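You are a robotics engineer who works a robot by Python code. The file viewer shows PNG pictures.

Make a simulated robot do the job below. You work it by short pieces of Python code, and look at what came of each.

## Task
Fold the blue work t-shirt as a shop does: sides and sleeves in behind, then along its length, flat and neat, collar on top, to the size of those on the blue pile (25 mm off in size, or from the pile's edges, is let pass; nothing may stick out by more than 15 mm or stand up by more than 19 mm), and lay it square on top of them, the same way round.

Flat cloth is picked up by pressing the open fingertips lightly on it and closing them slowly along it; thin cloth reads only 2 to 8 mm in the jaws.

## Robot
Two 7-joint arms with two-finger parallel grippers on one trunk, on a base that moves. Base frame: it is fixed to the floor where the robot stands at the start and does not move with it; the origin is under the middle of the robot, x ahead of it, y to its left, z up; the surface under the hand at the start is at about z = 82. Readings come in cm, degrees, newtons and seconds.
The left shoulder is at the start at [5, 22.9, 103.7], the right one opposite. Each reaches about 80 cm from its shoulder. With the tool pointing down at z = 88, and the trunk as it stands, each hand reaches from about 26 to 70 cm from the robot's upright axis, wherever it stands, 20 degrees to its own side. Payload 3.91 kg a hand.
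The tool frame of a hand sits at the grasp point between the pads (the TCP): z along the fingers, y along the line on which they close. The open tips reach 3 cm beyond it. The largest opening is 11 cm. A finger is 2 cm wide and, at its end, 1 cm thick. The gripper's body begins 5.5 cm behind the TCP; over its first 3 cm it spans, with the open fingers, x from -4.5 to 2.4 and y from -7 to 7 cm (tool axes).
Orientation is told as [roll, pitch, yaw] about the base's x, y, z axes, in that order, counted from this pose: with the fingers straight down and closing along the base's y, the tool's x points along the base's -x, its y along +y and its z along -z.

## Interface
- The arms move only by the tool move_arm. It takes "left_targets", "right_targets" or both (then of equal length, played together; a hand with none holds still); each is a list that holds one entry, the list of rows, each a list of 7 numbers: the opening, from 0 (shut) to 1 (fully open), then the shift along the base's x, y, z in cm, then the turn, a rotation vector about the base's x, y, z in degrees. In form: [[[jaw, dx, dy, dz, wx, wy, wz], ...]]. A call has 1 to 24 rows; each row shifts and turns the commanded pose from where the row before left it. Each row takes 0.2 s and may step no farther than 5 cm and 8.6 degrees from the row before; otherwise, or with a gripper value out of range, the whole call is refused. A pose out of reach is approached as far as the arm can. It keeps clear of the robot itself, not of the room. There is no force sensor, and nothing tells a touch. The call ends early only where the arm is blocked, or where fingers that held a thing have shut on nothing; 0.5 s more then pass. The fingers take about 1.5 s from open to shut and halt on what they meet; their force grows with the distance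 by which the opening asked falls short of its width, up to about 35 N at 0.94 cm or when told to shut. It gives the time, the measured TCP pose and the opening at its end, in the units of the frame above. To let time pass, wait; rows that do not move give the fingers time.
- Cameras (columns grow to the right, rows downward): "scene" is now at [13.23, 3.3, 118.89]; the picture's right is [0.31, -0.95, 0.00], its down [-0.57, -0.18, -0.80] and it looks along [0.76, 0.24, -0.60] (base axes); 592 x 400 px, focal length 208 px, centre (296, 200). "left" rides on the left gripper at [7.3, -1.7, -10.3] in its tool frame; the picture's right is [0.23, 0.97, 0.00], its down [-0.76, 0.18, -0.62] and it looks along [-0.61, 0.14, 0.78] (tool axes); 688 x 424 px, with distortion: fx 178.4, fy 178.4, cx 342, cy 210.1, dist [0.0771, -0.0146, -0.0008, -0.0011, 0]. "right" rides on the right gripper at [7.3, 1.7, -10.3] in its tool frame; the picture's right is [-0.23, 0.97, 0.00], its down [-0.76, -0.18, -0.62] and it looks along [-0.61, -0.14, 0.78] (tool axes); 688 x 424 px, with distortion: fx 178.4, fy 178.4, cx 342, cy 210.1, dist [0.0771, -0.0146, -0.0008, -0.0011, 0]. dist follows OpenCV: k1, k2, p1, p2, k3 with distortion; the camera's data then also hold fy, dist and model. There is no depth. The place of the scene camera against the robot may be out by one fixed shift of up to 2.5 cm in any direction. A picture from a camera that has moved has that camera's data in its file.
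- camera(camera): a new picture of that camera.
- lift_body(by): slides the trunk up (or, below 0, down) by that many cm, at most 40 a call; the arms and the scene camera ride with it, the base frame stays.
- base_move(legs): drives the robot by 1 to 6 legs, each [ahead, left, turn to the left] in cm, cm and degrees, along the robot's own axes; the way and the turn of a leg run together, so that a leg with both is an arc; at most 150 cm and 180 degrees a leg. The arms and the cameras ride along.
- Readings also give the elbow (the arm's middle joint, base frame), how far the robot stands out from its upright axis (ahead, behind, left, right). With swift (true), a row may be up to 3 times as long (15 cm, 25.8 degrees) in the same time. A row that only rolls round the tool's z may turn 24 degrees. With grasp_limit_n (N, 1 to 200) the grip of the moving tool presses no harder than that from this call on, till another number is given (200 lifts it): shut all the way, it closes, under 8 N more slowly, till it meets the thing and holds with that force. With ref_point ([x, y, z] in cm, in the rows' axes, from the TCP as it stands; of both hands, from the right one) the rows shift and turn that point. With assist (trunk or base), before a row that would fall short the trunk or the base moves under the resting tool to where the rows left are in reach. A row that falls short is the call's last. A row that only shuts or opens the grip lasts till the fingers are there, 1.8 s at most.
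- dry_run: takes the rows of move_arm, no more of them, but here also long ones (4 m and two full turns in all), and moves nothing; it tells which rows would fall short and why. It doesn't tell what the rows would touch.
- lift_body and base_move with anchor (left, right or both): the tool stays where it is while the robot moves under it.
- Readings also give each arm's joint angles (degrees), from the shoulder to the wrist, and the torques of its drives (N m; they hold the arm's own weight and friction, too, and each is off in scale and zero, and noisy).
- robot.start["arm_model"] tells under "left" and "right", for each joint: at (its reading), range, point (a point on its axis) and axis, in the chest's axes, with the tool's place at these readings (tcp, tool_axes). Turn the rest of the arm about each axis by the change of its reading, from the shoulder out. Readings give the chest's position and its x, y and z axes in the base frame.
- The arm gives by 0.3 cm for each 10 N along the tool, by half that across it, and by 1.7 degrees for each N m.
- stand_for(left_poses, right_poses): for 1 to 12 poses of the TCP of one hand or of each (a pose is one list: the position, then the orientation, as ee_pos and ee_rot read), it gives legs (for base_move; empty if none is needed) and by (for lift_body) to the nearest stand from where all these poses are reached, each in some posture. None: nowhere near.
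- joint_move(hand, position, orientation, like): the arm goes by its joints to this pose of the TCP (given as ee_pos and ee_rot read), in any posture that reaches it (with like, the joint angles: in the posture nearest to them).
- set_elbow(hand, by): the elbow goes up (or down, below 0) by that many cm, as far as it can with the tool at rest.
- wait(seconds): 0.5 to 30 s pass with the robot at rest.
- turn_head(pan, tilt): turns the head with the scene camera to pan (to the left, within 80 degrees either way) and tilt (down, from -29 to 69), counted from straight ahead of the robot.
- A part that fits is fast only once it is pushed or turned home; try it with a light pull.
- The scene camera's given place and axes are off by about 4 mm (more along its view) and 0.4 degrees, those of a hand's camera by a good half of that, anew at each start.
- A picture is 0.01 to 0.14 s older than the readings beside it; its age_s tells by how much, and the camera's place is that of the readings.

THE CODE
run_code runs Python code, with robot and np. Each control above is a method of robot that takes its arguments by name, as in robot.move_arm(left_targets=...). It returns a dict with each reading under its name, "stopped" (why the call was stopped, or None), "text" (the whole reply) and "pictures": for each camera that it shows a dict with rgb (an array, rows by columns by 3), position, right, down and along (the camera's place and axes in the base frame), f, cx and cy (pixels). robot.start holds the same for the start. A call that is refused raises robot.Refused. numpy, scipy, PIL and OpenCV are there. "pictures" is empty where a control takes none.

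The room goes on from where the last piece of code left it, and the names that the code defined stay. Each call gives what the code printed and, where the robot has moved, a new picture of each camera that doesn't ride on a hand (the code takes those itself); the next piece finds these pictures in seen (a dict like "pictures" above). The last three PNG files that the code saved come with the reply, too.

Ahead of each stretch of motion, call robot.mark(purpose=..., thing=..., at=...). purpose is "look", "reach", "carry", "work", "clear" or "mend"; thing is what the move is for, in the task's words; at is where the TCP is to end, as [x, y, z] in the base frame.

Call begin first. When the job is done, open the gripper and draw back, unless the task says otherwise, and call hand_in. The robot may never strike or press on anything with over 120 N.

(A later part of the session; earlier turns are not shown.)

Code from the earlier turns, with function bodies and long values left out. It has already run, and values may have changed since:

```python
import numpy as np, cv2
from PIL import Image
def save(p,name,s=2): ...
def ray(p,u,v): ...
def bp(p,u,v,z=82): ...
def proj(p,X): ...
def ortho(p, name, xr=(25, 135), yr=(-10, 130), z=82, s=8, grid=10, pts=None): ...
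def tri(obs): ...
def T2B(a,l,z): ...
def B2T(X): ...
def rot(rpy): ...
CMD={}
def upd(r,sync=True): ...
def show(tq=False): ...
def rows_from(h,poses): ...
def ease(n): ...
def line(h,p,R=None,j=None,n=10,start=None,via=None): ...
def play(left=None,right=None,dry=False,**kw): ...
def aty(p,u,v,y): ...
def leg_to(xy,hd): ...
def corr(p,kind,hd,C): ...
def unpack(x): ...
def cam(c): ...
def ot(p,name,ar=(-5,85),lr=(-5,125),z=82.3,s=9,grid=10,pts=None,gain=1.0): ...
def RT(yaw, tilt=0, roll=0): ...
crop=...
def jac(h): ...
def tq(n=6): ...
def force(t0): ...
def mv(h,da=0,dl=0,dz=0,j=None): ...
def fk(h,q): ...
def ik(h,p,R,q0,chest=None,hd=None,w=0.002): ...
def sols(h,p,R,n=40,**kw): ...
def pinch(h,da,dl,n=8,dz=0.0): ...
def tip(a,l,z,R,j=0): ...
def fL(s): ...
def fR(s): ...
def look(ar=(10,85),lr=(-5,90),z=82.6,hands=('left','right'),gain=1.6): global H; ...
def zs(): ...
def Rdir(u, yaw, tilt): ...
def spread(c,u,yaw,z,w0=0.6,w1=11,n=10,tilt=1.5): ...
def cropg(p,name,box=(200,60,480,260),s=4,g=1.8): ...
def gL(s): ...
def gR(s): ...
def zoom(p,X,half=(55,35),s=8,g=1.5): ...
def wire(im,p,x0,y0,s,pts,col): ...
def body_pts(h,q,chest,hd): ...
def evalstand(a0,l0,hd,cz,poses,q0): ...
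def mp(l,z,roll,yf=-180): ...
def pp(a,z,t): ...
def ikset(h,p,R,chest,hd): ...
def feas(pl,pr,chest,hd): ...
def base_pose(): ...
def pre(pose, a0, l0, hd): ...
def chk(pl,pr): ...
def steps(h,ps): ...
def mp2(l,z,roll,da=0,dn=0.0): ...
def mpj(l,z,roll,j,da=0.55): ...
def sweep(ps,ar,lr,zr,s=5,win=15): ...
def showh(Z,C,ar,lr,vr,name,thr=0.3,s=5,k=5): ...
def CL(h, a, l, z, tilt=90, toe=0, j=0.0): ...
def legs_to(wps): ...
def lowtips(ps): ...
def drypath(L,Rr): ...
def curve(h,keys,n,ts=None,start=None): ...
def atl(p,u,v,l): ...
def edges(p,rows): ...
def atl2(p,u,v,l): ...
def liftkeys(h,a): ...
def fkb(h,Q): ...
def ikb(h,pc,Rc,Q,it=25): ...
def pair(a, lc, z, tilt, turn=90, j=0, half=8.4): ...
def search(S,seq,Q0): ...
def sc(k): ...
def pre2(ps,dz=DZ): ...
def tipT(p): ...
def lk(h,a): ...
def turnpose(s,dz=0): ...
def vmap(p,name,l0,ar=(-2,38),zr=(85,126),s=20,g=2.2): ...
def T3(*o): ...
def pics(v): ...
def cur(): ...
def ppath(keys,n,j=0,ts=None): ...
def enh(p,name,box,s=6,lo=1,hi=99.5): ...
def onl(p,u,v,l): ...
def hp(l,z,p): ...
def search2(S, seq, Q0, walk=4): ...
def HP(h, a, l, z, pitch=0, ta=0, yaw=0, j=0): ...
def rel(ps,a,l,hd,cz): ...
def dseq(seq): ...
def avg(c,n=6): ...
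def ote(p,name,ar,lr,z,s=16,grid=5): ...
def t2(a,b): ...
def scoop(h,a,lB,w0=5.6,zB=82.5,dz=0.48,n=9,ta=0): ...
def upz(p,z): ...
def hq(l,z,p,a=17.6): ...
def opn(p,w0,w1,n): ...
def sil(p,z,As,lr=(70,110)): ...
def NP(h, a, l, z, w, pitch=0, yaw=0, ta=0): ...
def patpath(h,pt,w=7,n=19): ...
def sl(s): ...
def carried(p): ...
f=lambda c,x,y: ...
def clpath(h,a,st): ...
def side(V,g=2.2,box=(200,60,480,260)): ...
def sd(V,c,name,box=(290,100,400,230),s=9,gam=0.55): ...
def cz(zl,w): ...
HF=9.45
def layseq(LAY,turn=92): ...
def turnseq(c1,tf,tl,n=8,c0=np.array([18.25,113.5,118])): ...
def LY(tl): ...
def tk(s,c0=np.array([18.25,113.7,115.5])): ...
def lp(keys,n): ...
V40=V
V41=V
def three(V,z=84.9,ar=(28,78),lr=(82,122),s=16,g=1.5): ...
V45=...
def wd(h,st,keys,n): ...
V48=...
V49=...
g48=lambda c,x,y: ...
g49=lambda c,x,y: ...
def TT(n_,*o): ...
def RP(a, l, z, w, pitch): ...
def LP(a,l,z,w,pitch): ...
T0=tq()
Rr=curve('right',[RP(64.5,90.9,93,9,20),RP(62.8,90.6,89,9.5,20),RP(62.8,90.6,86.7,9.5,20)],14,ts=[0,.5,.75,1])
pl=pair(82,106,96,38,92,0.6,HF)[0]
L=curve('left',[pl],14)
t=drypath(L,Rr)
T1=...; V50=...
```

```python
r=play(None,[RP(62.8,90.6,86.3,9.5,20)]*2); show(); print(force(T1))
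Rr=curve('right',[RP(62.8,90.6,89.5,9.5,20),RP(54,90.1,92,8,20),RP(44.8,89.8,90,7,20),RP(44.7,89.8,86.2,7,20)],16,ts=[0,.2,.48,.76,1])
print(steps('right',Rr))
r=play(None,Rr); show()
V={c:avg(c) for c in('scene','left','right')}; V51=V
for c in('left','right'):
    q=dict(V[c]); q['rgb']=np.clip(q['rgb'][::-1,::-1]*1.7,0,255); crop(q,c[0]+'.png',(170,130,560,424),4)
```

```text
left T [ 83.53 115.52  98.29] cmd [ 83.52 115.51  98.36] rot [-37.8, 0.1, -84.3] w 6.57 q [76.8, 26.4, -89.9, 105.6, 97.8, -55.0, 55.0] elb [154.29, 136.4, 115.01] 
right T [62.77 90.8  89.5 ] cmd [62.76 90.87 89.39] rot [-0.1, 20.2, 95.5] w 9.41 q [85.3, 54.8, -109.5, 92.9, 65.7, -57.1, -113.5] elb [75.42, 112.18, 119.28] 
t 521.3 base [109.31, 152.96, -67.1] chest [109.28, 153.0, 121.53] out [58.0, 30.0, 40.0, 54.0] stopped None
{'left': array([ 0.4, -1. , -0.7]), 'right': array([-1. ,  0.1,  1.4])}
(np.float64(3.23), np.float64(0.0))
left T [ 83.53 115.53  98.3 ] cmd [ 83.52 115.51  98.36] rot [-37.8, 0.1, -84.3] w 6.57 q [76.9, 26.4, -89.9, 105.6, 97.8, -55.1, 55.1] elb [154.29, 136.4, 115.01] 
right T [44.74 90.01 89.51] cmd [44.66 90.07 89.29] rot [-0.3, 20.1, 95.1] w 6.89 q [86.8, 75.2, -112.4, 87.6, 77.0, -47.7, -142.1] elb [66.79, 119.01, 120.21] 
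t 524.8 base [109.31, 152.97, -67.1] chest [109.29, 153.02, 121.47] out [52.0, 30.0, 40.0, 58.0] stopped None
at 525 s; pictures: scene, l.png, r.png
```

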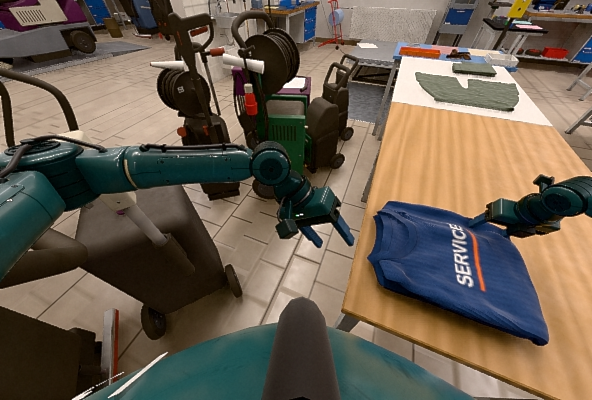

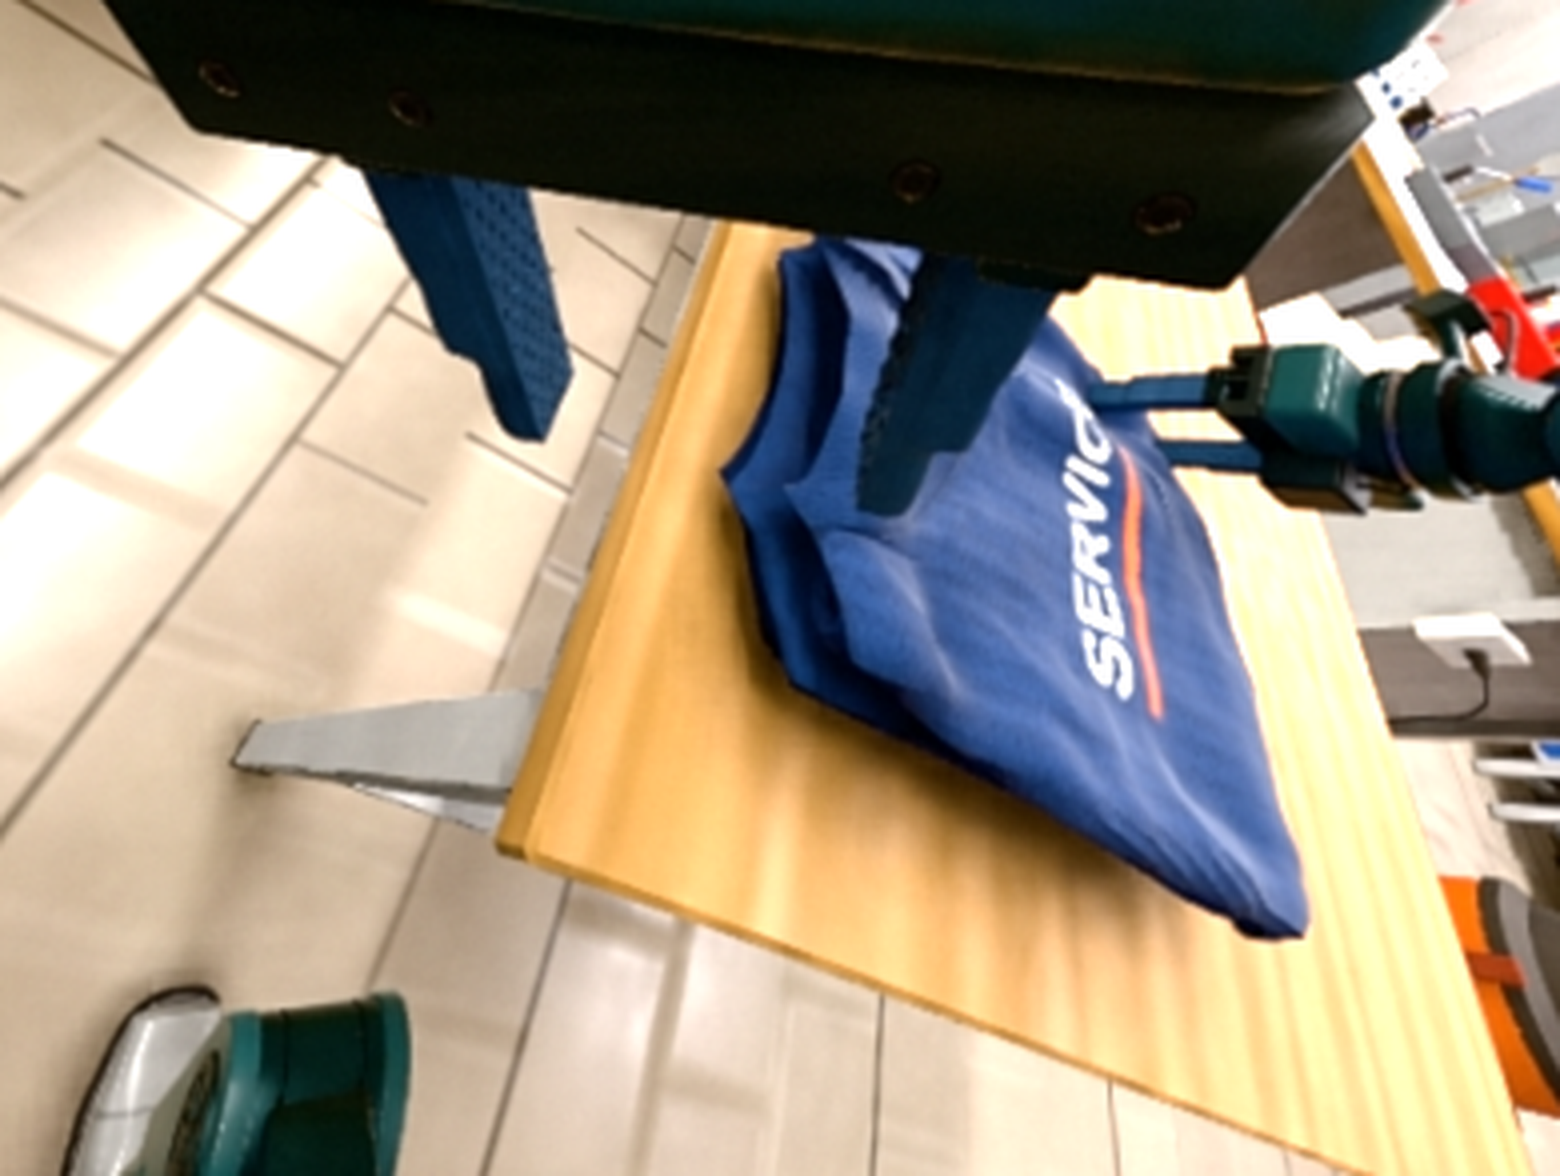

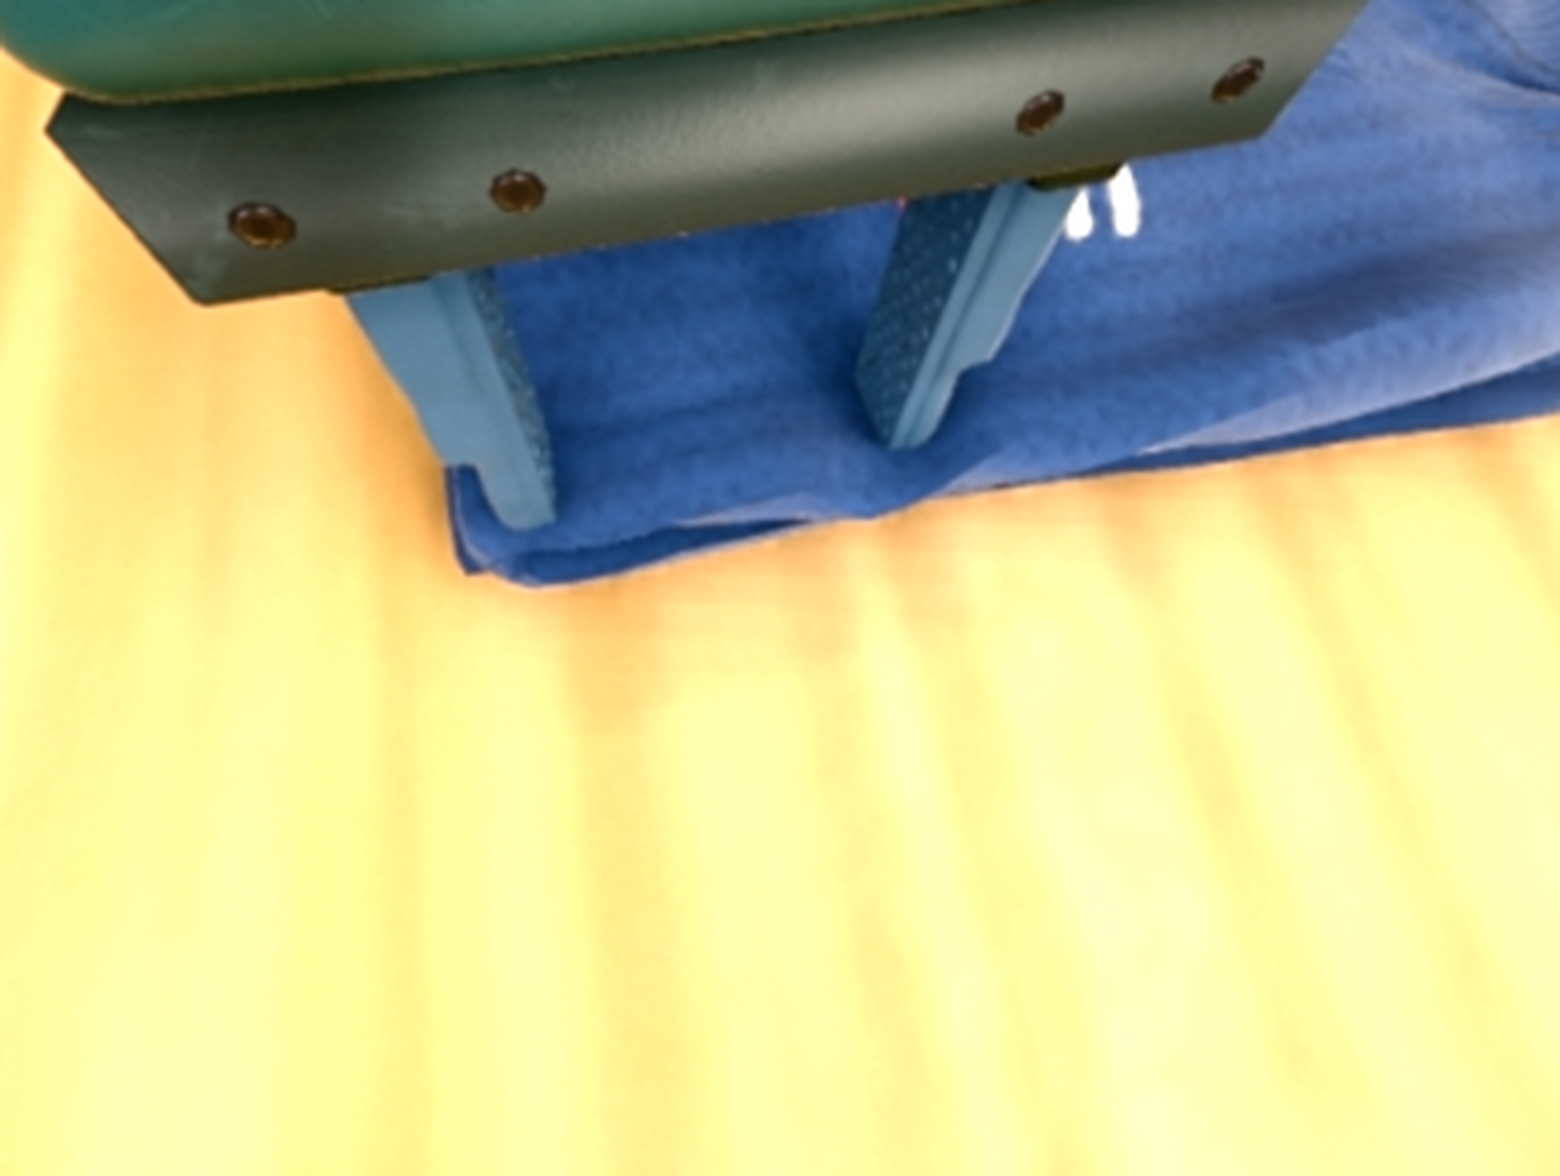

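```python
def pat(p0,p1,n=12,hz=91.2):
    a0,l0,w0=p0; a1,l1,z1,w1=p1
    return curve('right',[RP(a0,l0,89.3,w0,20),RP((a0+a1)/2,(l0+l1)/2,hz,(w0+w1)/2,20),RP(a1,l1,89.5,w1,20),RP(a1,l1,z1,w1,20)],n,ts=[0,.24,.48,.72,1])
Rr=pat((44.7,89.8,7),(44.6,97.0,86.5,7)); print(steps('right',Rr))
r=play(None,Rr); show()
V52={c:avg(c) for c in('scene','left','right')}
Rr=pat((44.6,97,7),(44.4,105.0,86.5,7))
r=play(None,Rr); show()
V={c:avg(c) for c in('scene','left','right')}; V53=V
ims=[np.clip(W_['left']['rgb'][::-1,::-1][170:380,390:530]*1.7,0,255).astype(np.uint8) for W_ in(V50,V52,V53)]
im=Image.fromarray(np.hstack(ims)); im.resize((im.width*4,im.height*4),Image.LANCZOS).save('l.png')
q=dict(V['right']); q['rgb']=np.clip(q['rgb'][::-1,::-1]*1.5,0,255); save(q,'r.png')
```

```text
(np.float64(2.08), np.float64(0.0))
left T [ 83.53 115.52  98.34] cmd [ 83.52 115.51  98.36] rot [-37.8, 0.1, -84.3] w 6.57 q [76.9, 26.5, -89.8, 105.6, 97.8, -55.1, 55.1] elb [154.29, 136.4, 115.01] 
right T [44.6  97.21 89.68] cmd [44.56 97.27 89.59] rot [-0.2, 20.1, 95.1] w 6.89 q [85.2, 86.6, -111.3, 105.2, 66.5, -50.0, -133.1] elb [63.19, 123.99, 120.4] 
t 527.6 base [109.31, 152.96, -67.1] chest [109.27, 153.01, 121.45] out [46.0, 30.0, 40.0, 59.0] stopped None
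left T [ 83.53 115.51  98.33] cmd [ 83.52 115.51  98.36] rot [-37.8, 0.1, -84.3] w 6.57 q [76.9, 26.4, -89.9, 105.6, 97.8, -55.1, 55.1] elb [154.29, 136.4, 115.01] 
right T [ 44.39 105.22  89.58] cmd [ 44.36 105.27  89.59] rot [-0.1, 20.0, 95.2] w 6.89 q [87.2, 98.6, -116.9, 121.3, 56.2, -51.3, -126.4] elb [60.6, 129.9, 120.71] 
t 530.5 base [109.31, 152.96, -67.1] chest [109.26, 153.0, 121.48] out [45.0, 30.0, 40.0, 60.0] stopped None
at 530 s; pictures: scene, l.png, r.png
```

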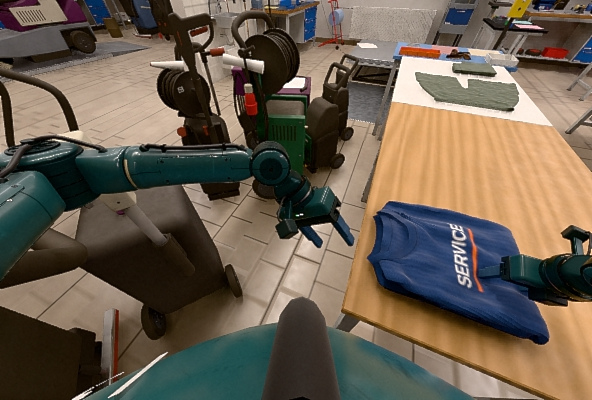

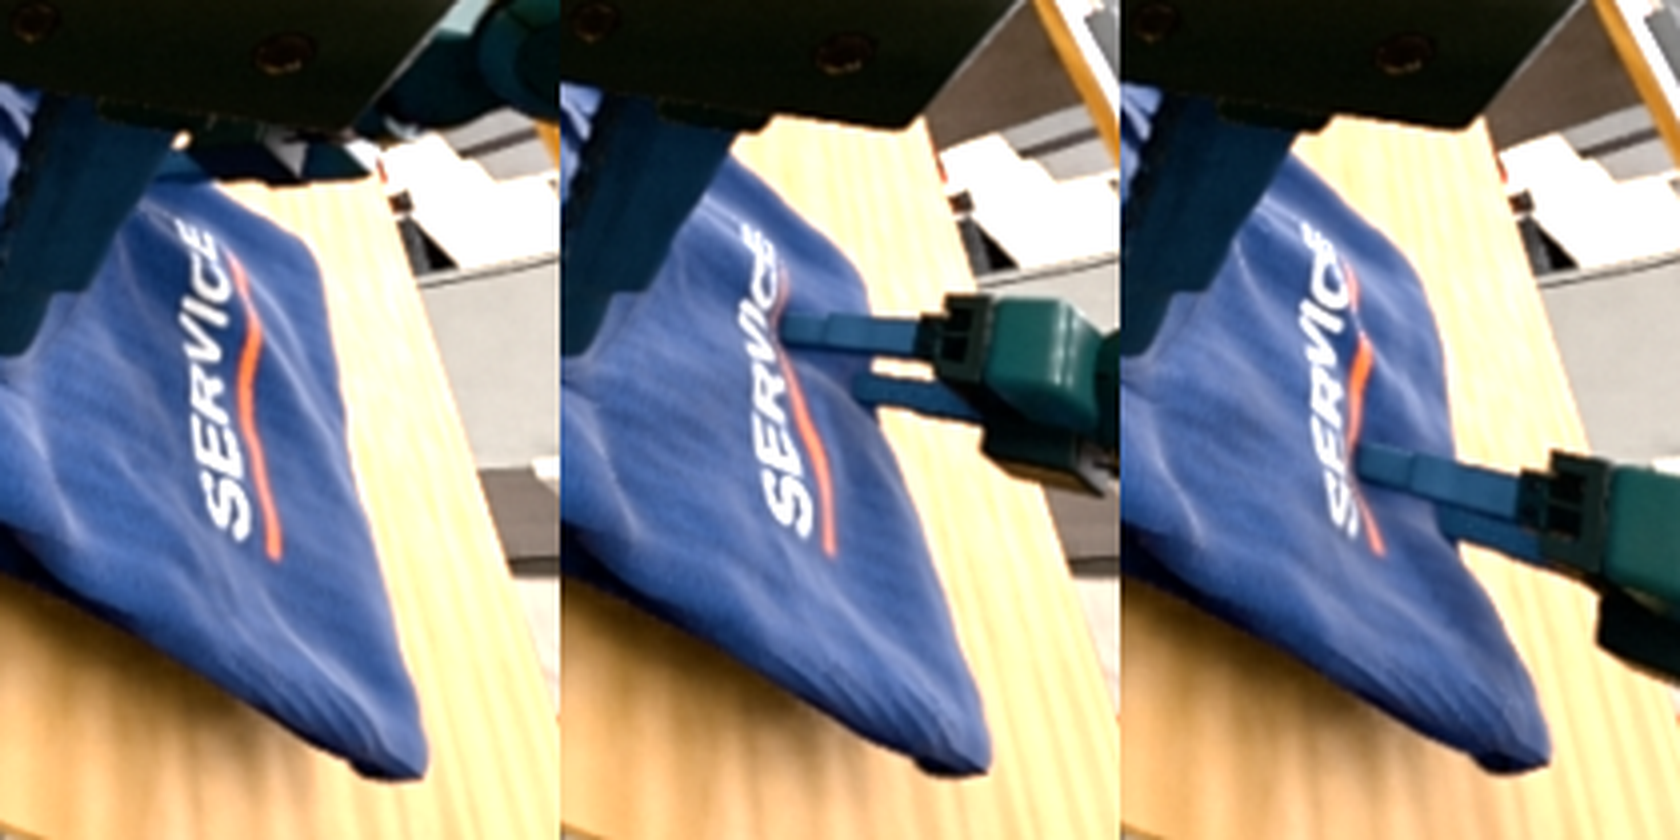

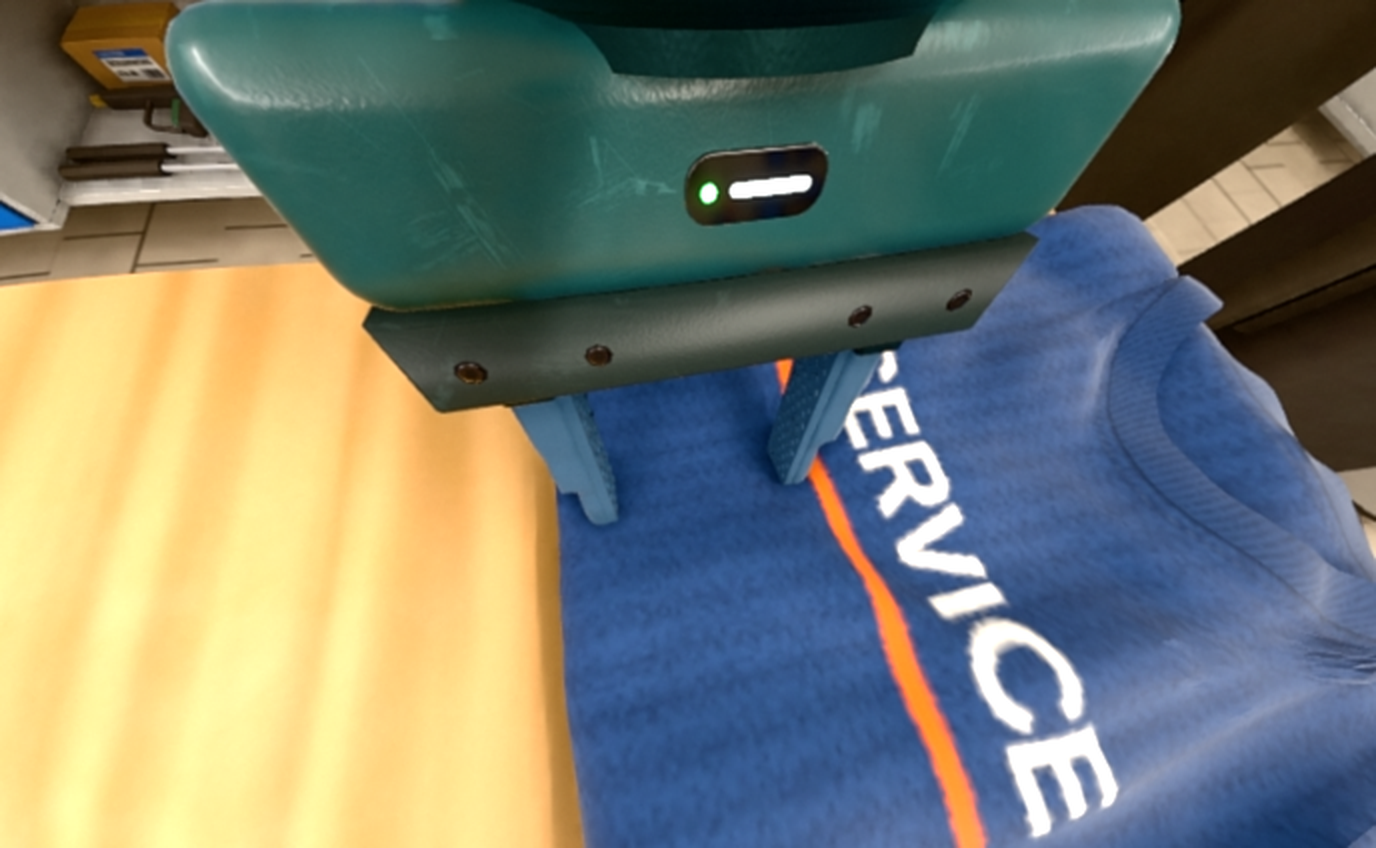

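```python
R1_=pat((44.4,105,7),(44.3,112.5,86.2,7),n=11)
st=CMD['right']
def pat2(st,p0,p1,n=12,hz=91.5):
    a0,l0,w0=p0; a1,l1,z1,w1=p1
    return curve('right',[RP(a0,l0,89.3,w0,20),RP((a0+a1)/2,(l0+l1)/2,hz,(w0+w1)/2,20),RP(a1,l1,89.5,w1,20),RP(a1,l1,z1,w1,20)],n,ts=[0,.22,.48,.76,1],start=st)
R2_=pat2(R1_[-1],(44.3,112.5,7),(59.5,112.9,86.3,8),n=13)
t=robot.dry_run(right_targets=[rows_from('right',R1_+R2_)])['text']; print(t[:400],steps('right',R1_+R2_))
if t.startswith('every'):
    r=play(None,R1_); show()
    V54={c:avg(c) for c in('scene','left','right')}
    r=play(None,R2_); show()
    V={c:avg(c) for c in('scene','left','right')}; V55=V
    ims=[np.clip(W_['left']['rgb'][::-1,::-1][170:380,330:530]*1.7,0,255).astype(np.uint8) for W_ in(V54,V55)]
    im=Image.fromarray(np.hstack(ims)); im.resize((im.width*4,im.height*4),Image.LANCZOS).save('l.png')
    q=dict(V['right']); q['rgb']=np.clip(q['rgb'][::-1,::-1]*1.5,0,255); save(q,'r.png')
```

```text
right hand would fall short: row 18 (row 18: joint 4 at its end (1 is at the shoulder); short by 2.1 cm and 0.0 degrees; another posture of the arm reaches the last pose; with assist the robot looks for a place from which the rows are in reach) (np.float64(3.63), np.float64(0.0))
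at 530 s; pictures: scene
```

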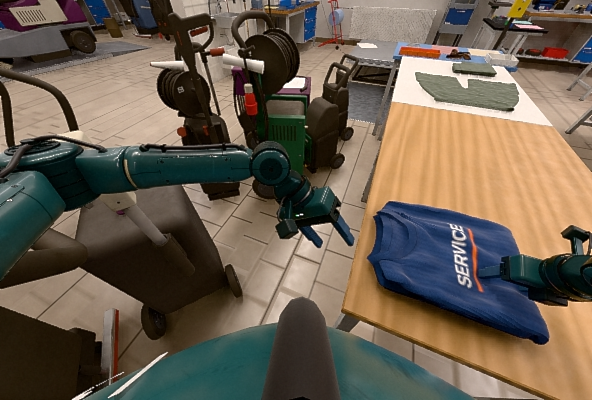

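```python
def pat2(st,p0,p1,n=12,hz=91.5):
    a0,l0,w0,t0=p0; a1,l1,z1,w1,t1=p1
    return curve('right',[RP(a0,l0,89.3,w0,t0),RP((a0+a1)/2,(l0+l1)/2,hz,(w0+w1)/2,(t0+t1)/2),RP(a1,l1,89.5,w1,t1),RP(a1,l1,z1,w1,t1)],n,ts=[0,.22,.48,.76,1],start=st)
def RP(a,l,z,w,pitch):
    k=min(1,abs(pitch)/15)
    return tip(a,l-k*np.cos(np.radians(pitch))*0.8,z+np.sin(np.radians(pitch))*0.8,rot([0,0,3.4-90+2])*rot([0,-pitch,0])*rot([0,0,180]),w/11)
R1_=pat2(CMD['right'],(44.4,105,7,20),(44.3,112.2,86.2,7,6),n=11)
R2_=pat2(R1_[-1],(44.3,112.2,7,6),(59.5,112.8,86.3,8,2),n=13)
t=robot.dry_run(right_targets=[rows_from('right',R1_+R2_)])['text']; print(t[:400],steps('right',R1_+R2_))
if t.startswith('every'):
    r=play(None,R1_); show()
    V54={c:avg(c) for c in('scene','left','right')}
    r=play(None,R2_); show()
    V={c:avg(c) for c in('scene','left','right')}; V55=V
    ims=[np.clip(W_['left']['rgb'][::-1,::-1][170:380,330:530]*1.7,0,255).astype(np.uint8) for W_ in(V54,V55)]
    im=Image.fromarray(np.hstack(ims)); im.resize((im.width*4,im.height*4),Image.LANCZOS).save('l.png')
    q=dict(V['right']); q['rgb']=np.clip(q['rgb'][::-1,::-1]*1.5,0,255); save(q,'r.png')
```

```text
every row is in reach (np.float64(3.63), np.float64(2.99))
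left T [ 83.54 115.51  98.33] cmd [ 83.52 115.51  98.36] rot [-37.8, 0.1, -84.3] w 6.57 q [76.9, 26.4, -89.9, 105.6, 97.8, -55.1, 55.1] elb [154.29, 136.4, 115.01] 
right T [ 44.3  112.15  89.28] cmd [ 44.29 112.2   89.27] rot [-0.1, 6.1, 95.3] w 6.89 q [85.5, 102.7, -115.6, 126.5, 67.1, -61.4, -132.6] elb [60.0, 132.09, 121.08] 
t 533.0 base [109.31, 152.96, -67.1] chest [109.27, 152.99, 121.51] out [45.0, 30.0, 40.0, 60.0] stopped None
left T [ 83.53 115.51  98.33] cmd [ 83.52 115.51  98.36] rot [-37.8, 0.1, -84.3] w 6.57 q [76.9, 26.4, -89.9, 105.6, 97.8, -55.1, 55.1] elb [154.29, 136.4, 115.01] 
right T [ 59.46 112.73  89.33] cmd [ 59.5  112.8   89.33] rot [-0.1, 1.8, 95.3] w 7.9 q [84.3, 73.3, -113.6, 129.8, 67.2, -68.8, -100.8] elb [67.49, 118.29, 119.6] 
t 536.0 base [109.31, 152.96, -67.1] chest [109.26, 152.99, 121.49] out [45.0, 30.0, 40.0, 59.0] stopped None
at 536 s; pictures: scene, l.png, r.png
```

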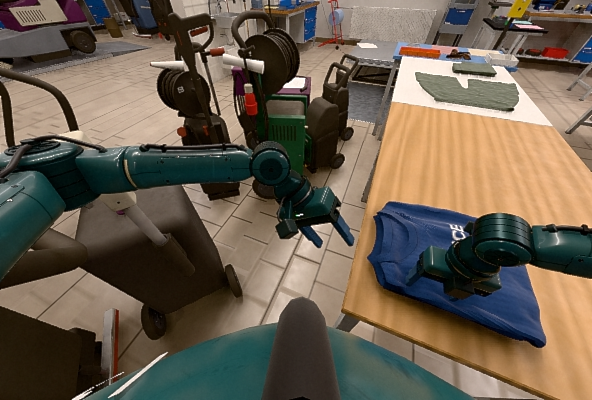

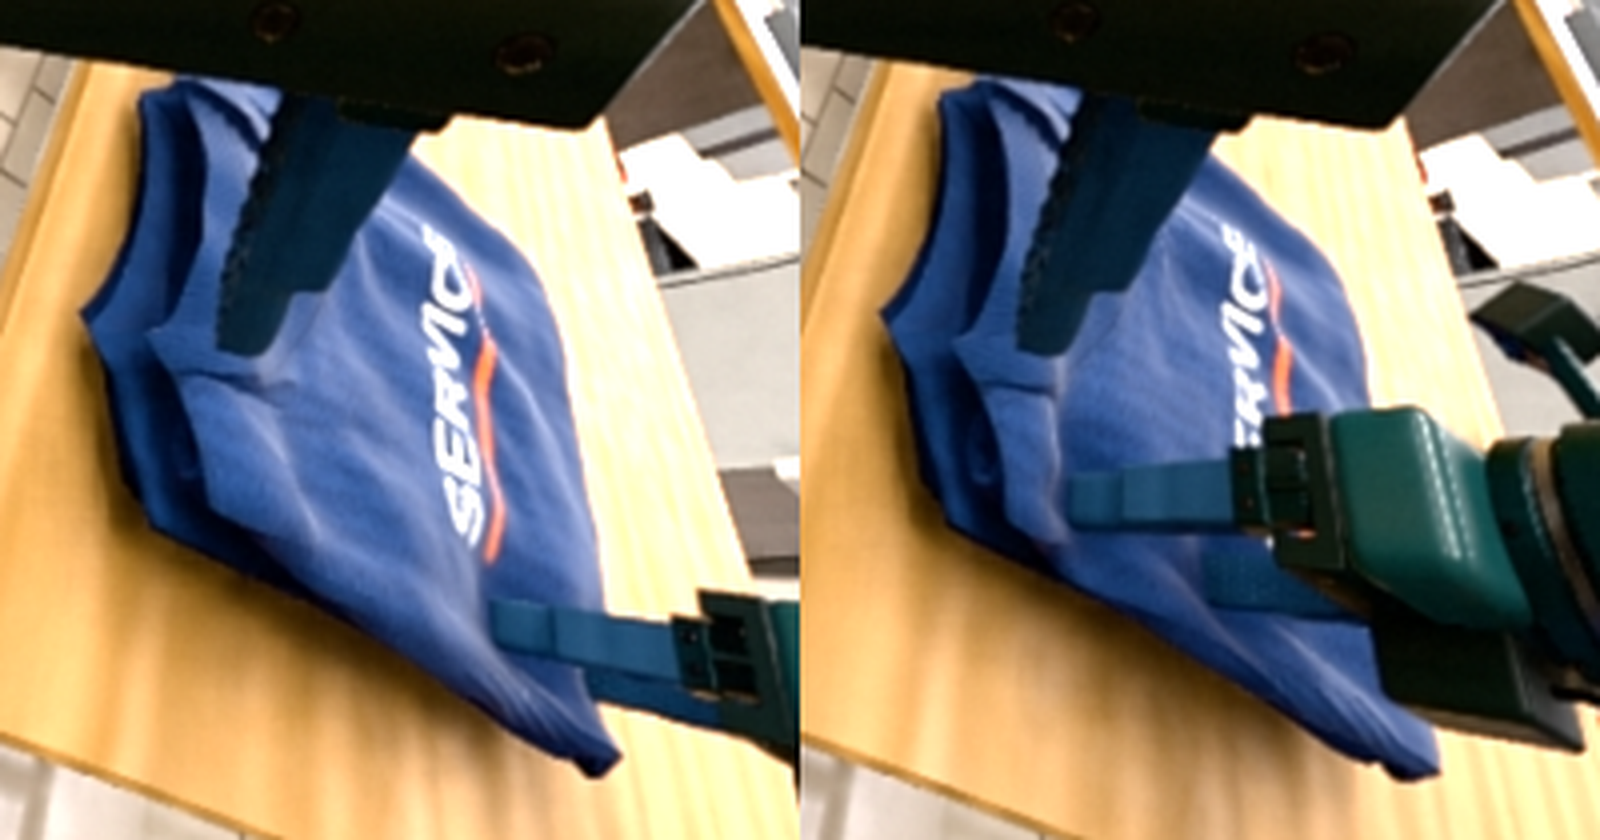

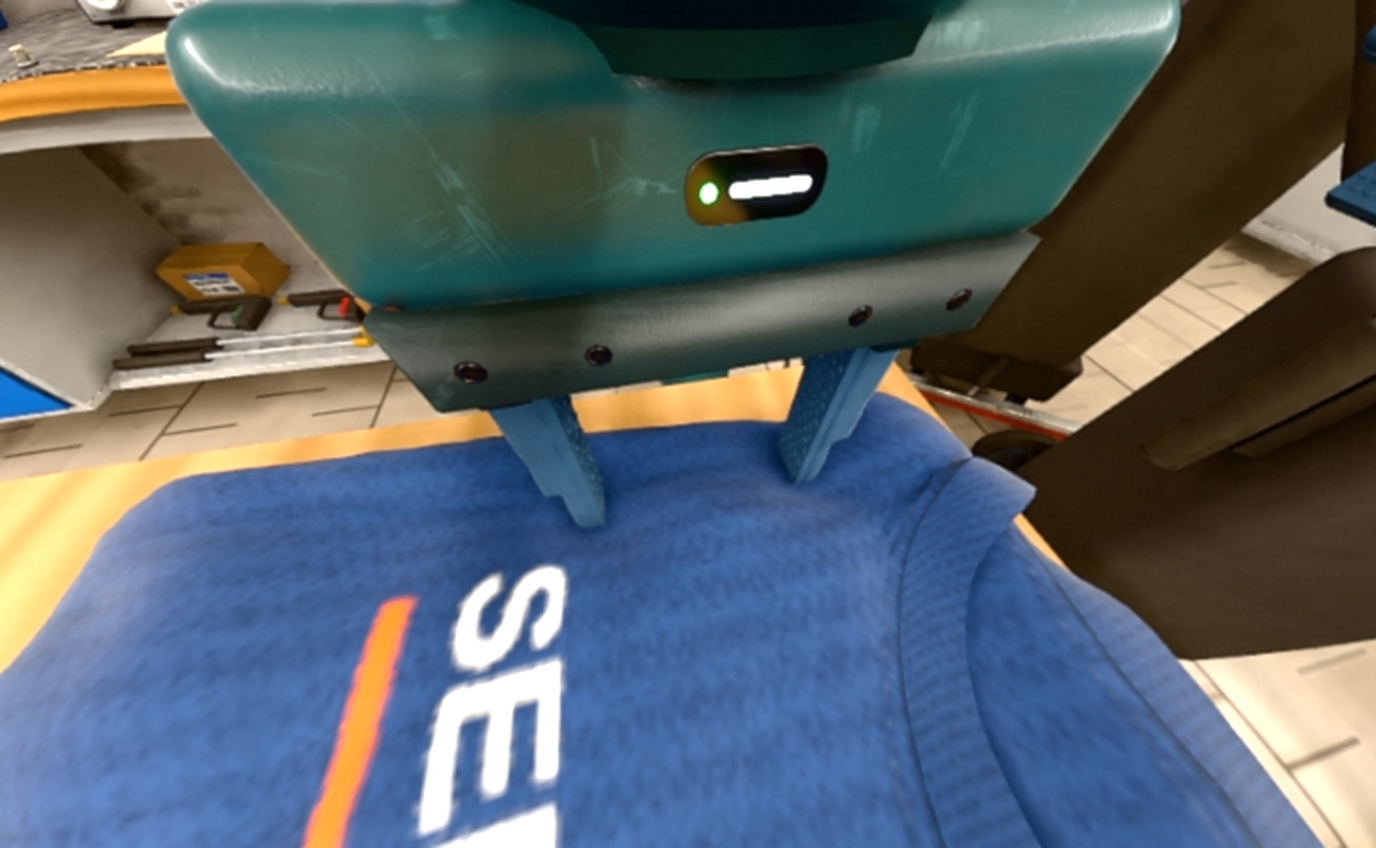

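```python
R1_=curve('right',[RP(59.5,112.6,90,8,2),RP(57,106,99,8,-6)],9,ts=[0,.35,1])
R2_=curve('right',[RP(42,104,103,8,-8)],8,start=R1_[-1])
t=robot.dry_run(right_targets=[rows_from('right',R1_+R2_)])['text']; print(t[:400],steps('right',R1_+R2_))
if t.startswith('every'):
    robot.mark(purpose='clear',thing='blue work t-shirt',at=[float(x) for x in R2_[-1][0]])
    r=play(None,R1_); V56={c:avg(c,10) for c in('scene','left','right')}
    r=play(None,R2_); show(); V={c:avg(c,10) for c in('scene','left','right')}; V57=V
    Image.fromarray(np.hstack([ot(p,None,(28,78),(82,122),87.8,s=16,grid=5,gain=1.4) for p in(V56['right'],V57['right'],V57['left'])])).save('m.png')
    q=dict(V['left']); q['rgb']=np.clip(q['rgb'][::-1,::-1]*1.7,0,255); crop(q,'l.png',(320,160,540,390),5)
    for nm,ps in(('RR',[V56['right'],V57['right']]),):
        zz,ss=sweep(ps,(36,74),(86,117),(84.5,91),s=6,win=19)
        print(nm,'l:  ',' '.join('%5.0f'%x for x in np.arange(117,86,-1/6)[6::12]))
        for i,a_ in list(enumerate(np.arange(74,36,-1/6)))[6::12]:
            print('%7.1f'%a_,' '.join(('%5.1f'%z if s>0.45 else '    .') for z,s in zip(zz[i,6::12],ss[i,6::12])))
```

```text
every row is in reach (np.float64(2.49), np.float64(1.71))
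left T [ 83.53 115.5   98.32] cmd [ 83.52 115.51  98.36] rot [-37.8, 0.1, -84.3] w 6.57 q [76.9, 26.5, -89.9, 105.6, 97.8, -55.1, 55.1] elb [154.29, 136.4, 115.01] 
right T [ 41.97 103.09 105.84] cmd [ 42.01 103.16 105.86] rot [-0.2, -8.1, 95.5] w 7.9 q [99.2, 89.2, -93.6, 101.4, 95.5, -102.3, -149.4] elb [62.6, 125.01, 121.8] 
t 540.5 base [109.31, 152.96, -67.1] chest [109.26, 152.97, 121.49] out [45.0, 30.0, 40.0, 59.0] stopped None
RR l:     116   114   112   110   108   106   104   102   100    98    96    94    92    90    88
   73.0     .     .     .     .     .  85.6  85.9  85.7  86.3     .     .     .     .     .     .
   71.0     .     .     .     .     .     .     .     .     .     .     .     .     .     .     .
   69.0     .     .     .     .     .     .     .     .     .  88.3  88.1     .     .     .     .
   67.0     .     .  86.8  88.4  88.3  88.3  88.4  88.4  88.6  88.6  88.4     .     .     .     .
   65.0  86.2  87.4  87.5  87.8  87.8  87.7  87.8  88.3  88.6  88.7  88.4     .     .     .     .
   63.0  86.9  87.7  87.5  87.8  87.8  87.7  87.7  88.0  88.3  88.6  88.6     .     .     .     .
   61.0  87.1  87.8  87.8  88.0  88.1  88.0  87.5  87.7  88.0  88.4  88.4     .     .     .     .
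   59.0  87.5  88.0  88.0  88.1  88.1  88.0  87.5  87.5  87.7  88.1  87.1  85.1     .     .     .
   57.0     .  87.7  87.8  88.0  88.1  87.8  87.7  87.7  87.7  87.7     .     .     .     .     .
   55.0     .     .  87.7  88.0  88.0  88.0  88.0  88.0  87.8  88.0     .     .     .     .     .
   53.0  84.5  84.5  87.4  87.8  88.0  88.0  88.0  88.0  87.7  88.1     .     .     .     .     .
   51.0  85.9  85.1  87.5  87.8  88.0  88.0  87.8  87.8  88.0  88.3     .     .     .     .     .
   49.0     .     .  87.2  87.7  88.0  88.0  87.8  87.8  88.0  88.3     .     .     .     .     .
   47.0     .  87.4  87.4  87.7  88.1  88.0  88.0  88.1  88.3     .     .     .     .     .     .
   45.0  87.7  87.7  87.8  88.1  88.3  88.1  88.0  88.1  88.1     .     .     .     .     .     .
   43.0  87.7  87.8  88.0  88.3  88.4  88.1  88.0  88.0  88.0     .     .     .     .     .     .
   41.0  87.1  86.6  86.6  85.1  86.0  87.5  87.5  87.7     .     .     .     .     .     .     .
   39.0  86.5  86.2     .     .  85.3  85.1  90.5     .     .     .     .     .     .     .     .
   37.0     .     .  89.6  89.6  89.3  90.2  90.4  90.7     .     .     .     .     .     .     .
at 540 s; pictures: scene, m.png, l.png
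```

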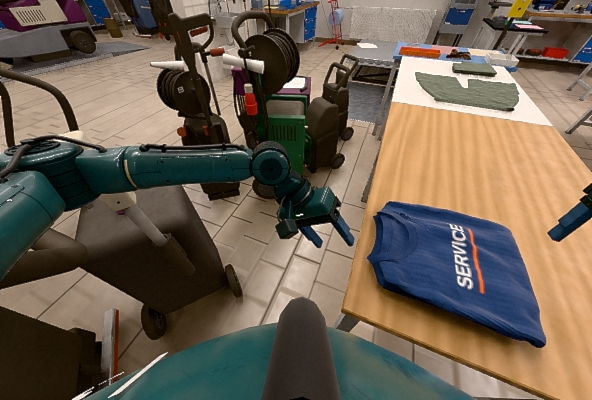

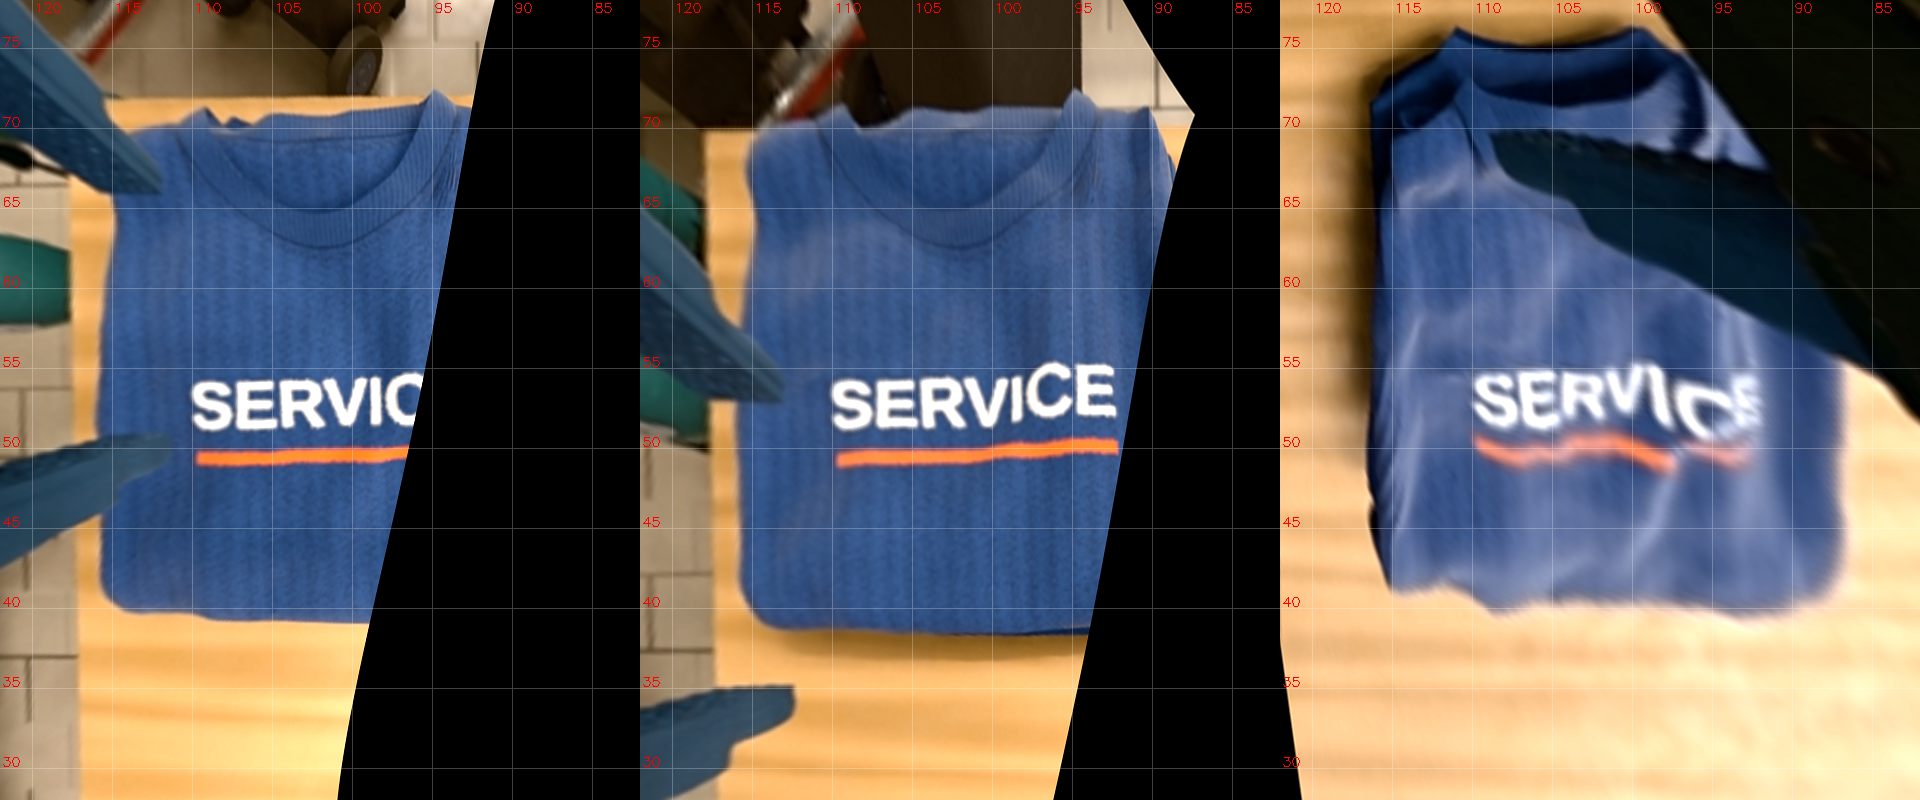

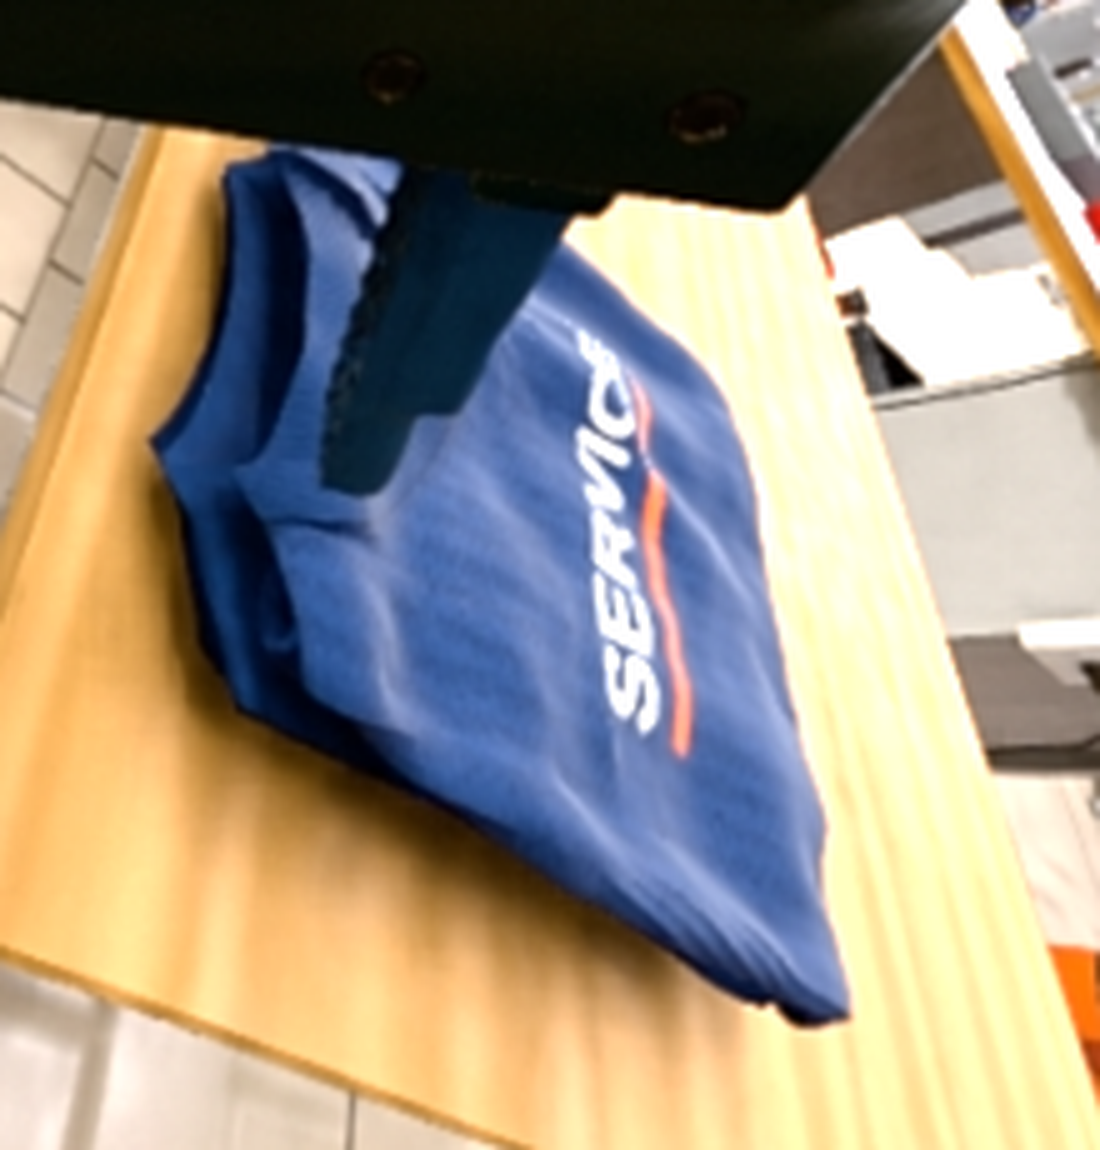

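```python
def edges(p,z,As,side,lr=(82,122),thr=1.05):
    im=ot(p,None,ar=(34,76),lr=lr,z=z,s=20,grid=0).astype(float); b=(im[...,2]>im[...,0]*thr)&(im.sum(2)>12)
    out=[]
    for a_ in As:
        row=b[int((76-a_)*20)]; i=int((lr[1]-(112 if side>0 else 91))*20)
        while 0<i<len(row)-1 and row[i]: i-=side
        out.append(lr[1]-(i+0.5+0.5*side)/20)
    return np.array(out)
As=[41,43,45,48,51,54,57,60,63,66,68]
np.set_printoptions(precision=1)
print('a      ',np.array(As,float))
for nm,p,z,side in[('pile near L40',V40['left'],84.6,1),('pile near L41',V41['left'],84.6,1),('pile near R40',V40['right'],85,1),('pile near R41',V41['right'],85,1),('mine near L49',V49['left'],86,1),('mine near L57',V57['left'],86,1),('mine near R55',V55['right'],87.3,1),('mine near R56',V56['right'],87.3,1),('mine near R57',V57['right'],87.3,1),
  ('pile far R40',V40['right'],84.2,-1),('pile far R41',V41['right'],84.2,-1),('pile far L40',V40['left'],85.2,-1),('mine far R49',V49['right'],86,-1),('mine far R50',V50['right'],86.5,-1),('mine far R51',V51['right'],86.2,-1)]:
    print('%-14s'%nm,edges(p,z,As,side),B2T(np.array(p['position'])).round(0))
Image.fromarray(np.hstack([ot(V41['scene'],None,(34,76),(108,121),84.5,s=22,grid=2,gain=2),ot(V45['scene'],None,(34,76),(108,121),84.5,s=22,grid=2,gain=2),ot(V57['scene'],None,(34,76),(108,121),84.5,s=22,grid=2,gain=2),ot(V51['right'],None,(34,76),(82,95),86.2,s=22,grid=2,gain=1.3),ot(V50['right'],None,(34,76),(82,95),86.2,s=22,grid=2,gain=1.3),ot(V41['right'],None,(34,76),(82,95),85,s=22,grid=2,gain=1.3)])).save('m.png')
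cropg(V57['scene'],'s.png',box=(350,185,570,365),s=6,g=1.7)
```

```text
a       [41. 43. 45. 48. 51. 54. 57. 60. 63. 66. 68.]
pile near L40  [114.  114.  114.  114.2 114.3 114.5 114.8 115.  115.2 115.2 115.3] [ 43. 117. 130.]
pile near L41  [114.  114.  114.  114.2 114.3 114.5 114.8 115.  115.1 115.2 113.9] [ 43. 117. 125.]
pile near R40  [114.2 114.2 114.3 114.3 114.7 114.7 113.1 112.  113.3 115.5 116.5] [ 44.  84. 131.]
pile near R41  [114.2 114.3 114.4 114.  112.3 112.  112.  112.  112.  113.2 115.6] [ 44.  84. 126.]
mine near L49  [115.3 115.5 115.5 115.5 115.6 115.5 115.4 115.2 115.2 115.3 115.4] [ 75. 120. 112.]
mine near L57  [115.3 115.4 115.8 115.7 115.6 115.6 115.5 115.3 115.2 114.5 114.2] [ 88. 123. 107.]
mine near R55  [116.  116.  115.9 115.8 115.8 119.7 115.2 115.  114.4 120.2 120.4] [ 57. 106. 100.]
mine near R56  [115.8 116.  116.  122.  116.2 116.2 116.  115.7 115.2 115.3 118.7] [ 55.  97. 111.]
mine near R57  [115.8 116.  116.  116.1 116.2 122.  122.  115.7 115.2 115.2 115.6] [ 40.  94. 115.]
pile far R40   [87.5 87.5 87.5 87.5 87.3 87.2 87.1 87.1 87.  87.  87. ] [ 44.  84. 131.]
pile far R41   [87.5 87.6 87.6 87.5 87.3 87.2 87.1 87.1 87.1 87.  88. ] [ 44.  84. 126.]
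pile far L40   [87.5 87.5 87.6 87.8 87.8 87.8 87.7 88.7 87.4 87.8 88. ] [ 43. 117. 130.]
mine far R49   [87.1 87.2 87.3 87.5 87.3 87.2 87.2 87.  87.  86.8 86.8] [ 75.  85. 113.]
mine far R50   [86.7 86.8 87.  87.2 87.  87.4 87.2 87.1 87.  87.  87.5] [ 60.  87. 102.]
mine far R51   [86.9 86.9 87.  87.  87.2 87.  87.  86.9 86.8 87.8 88. ] [ 42.  87. 102.]
at 540 s; pictures: m.png, s.png
```

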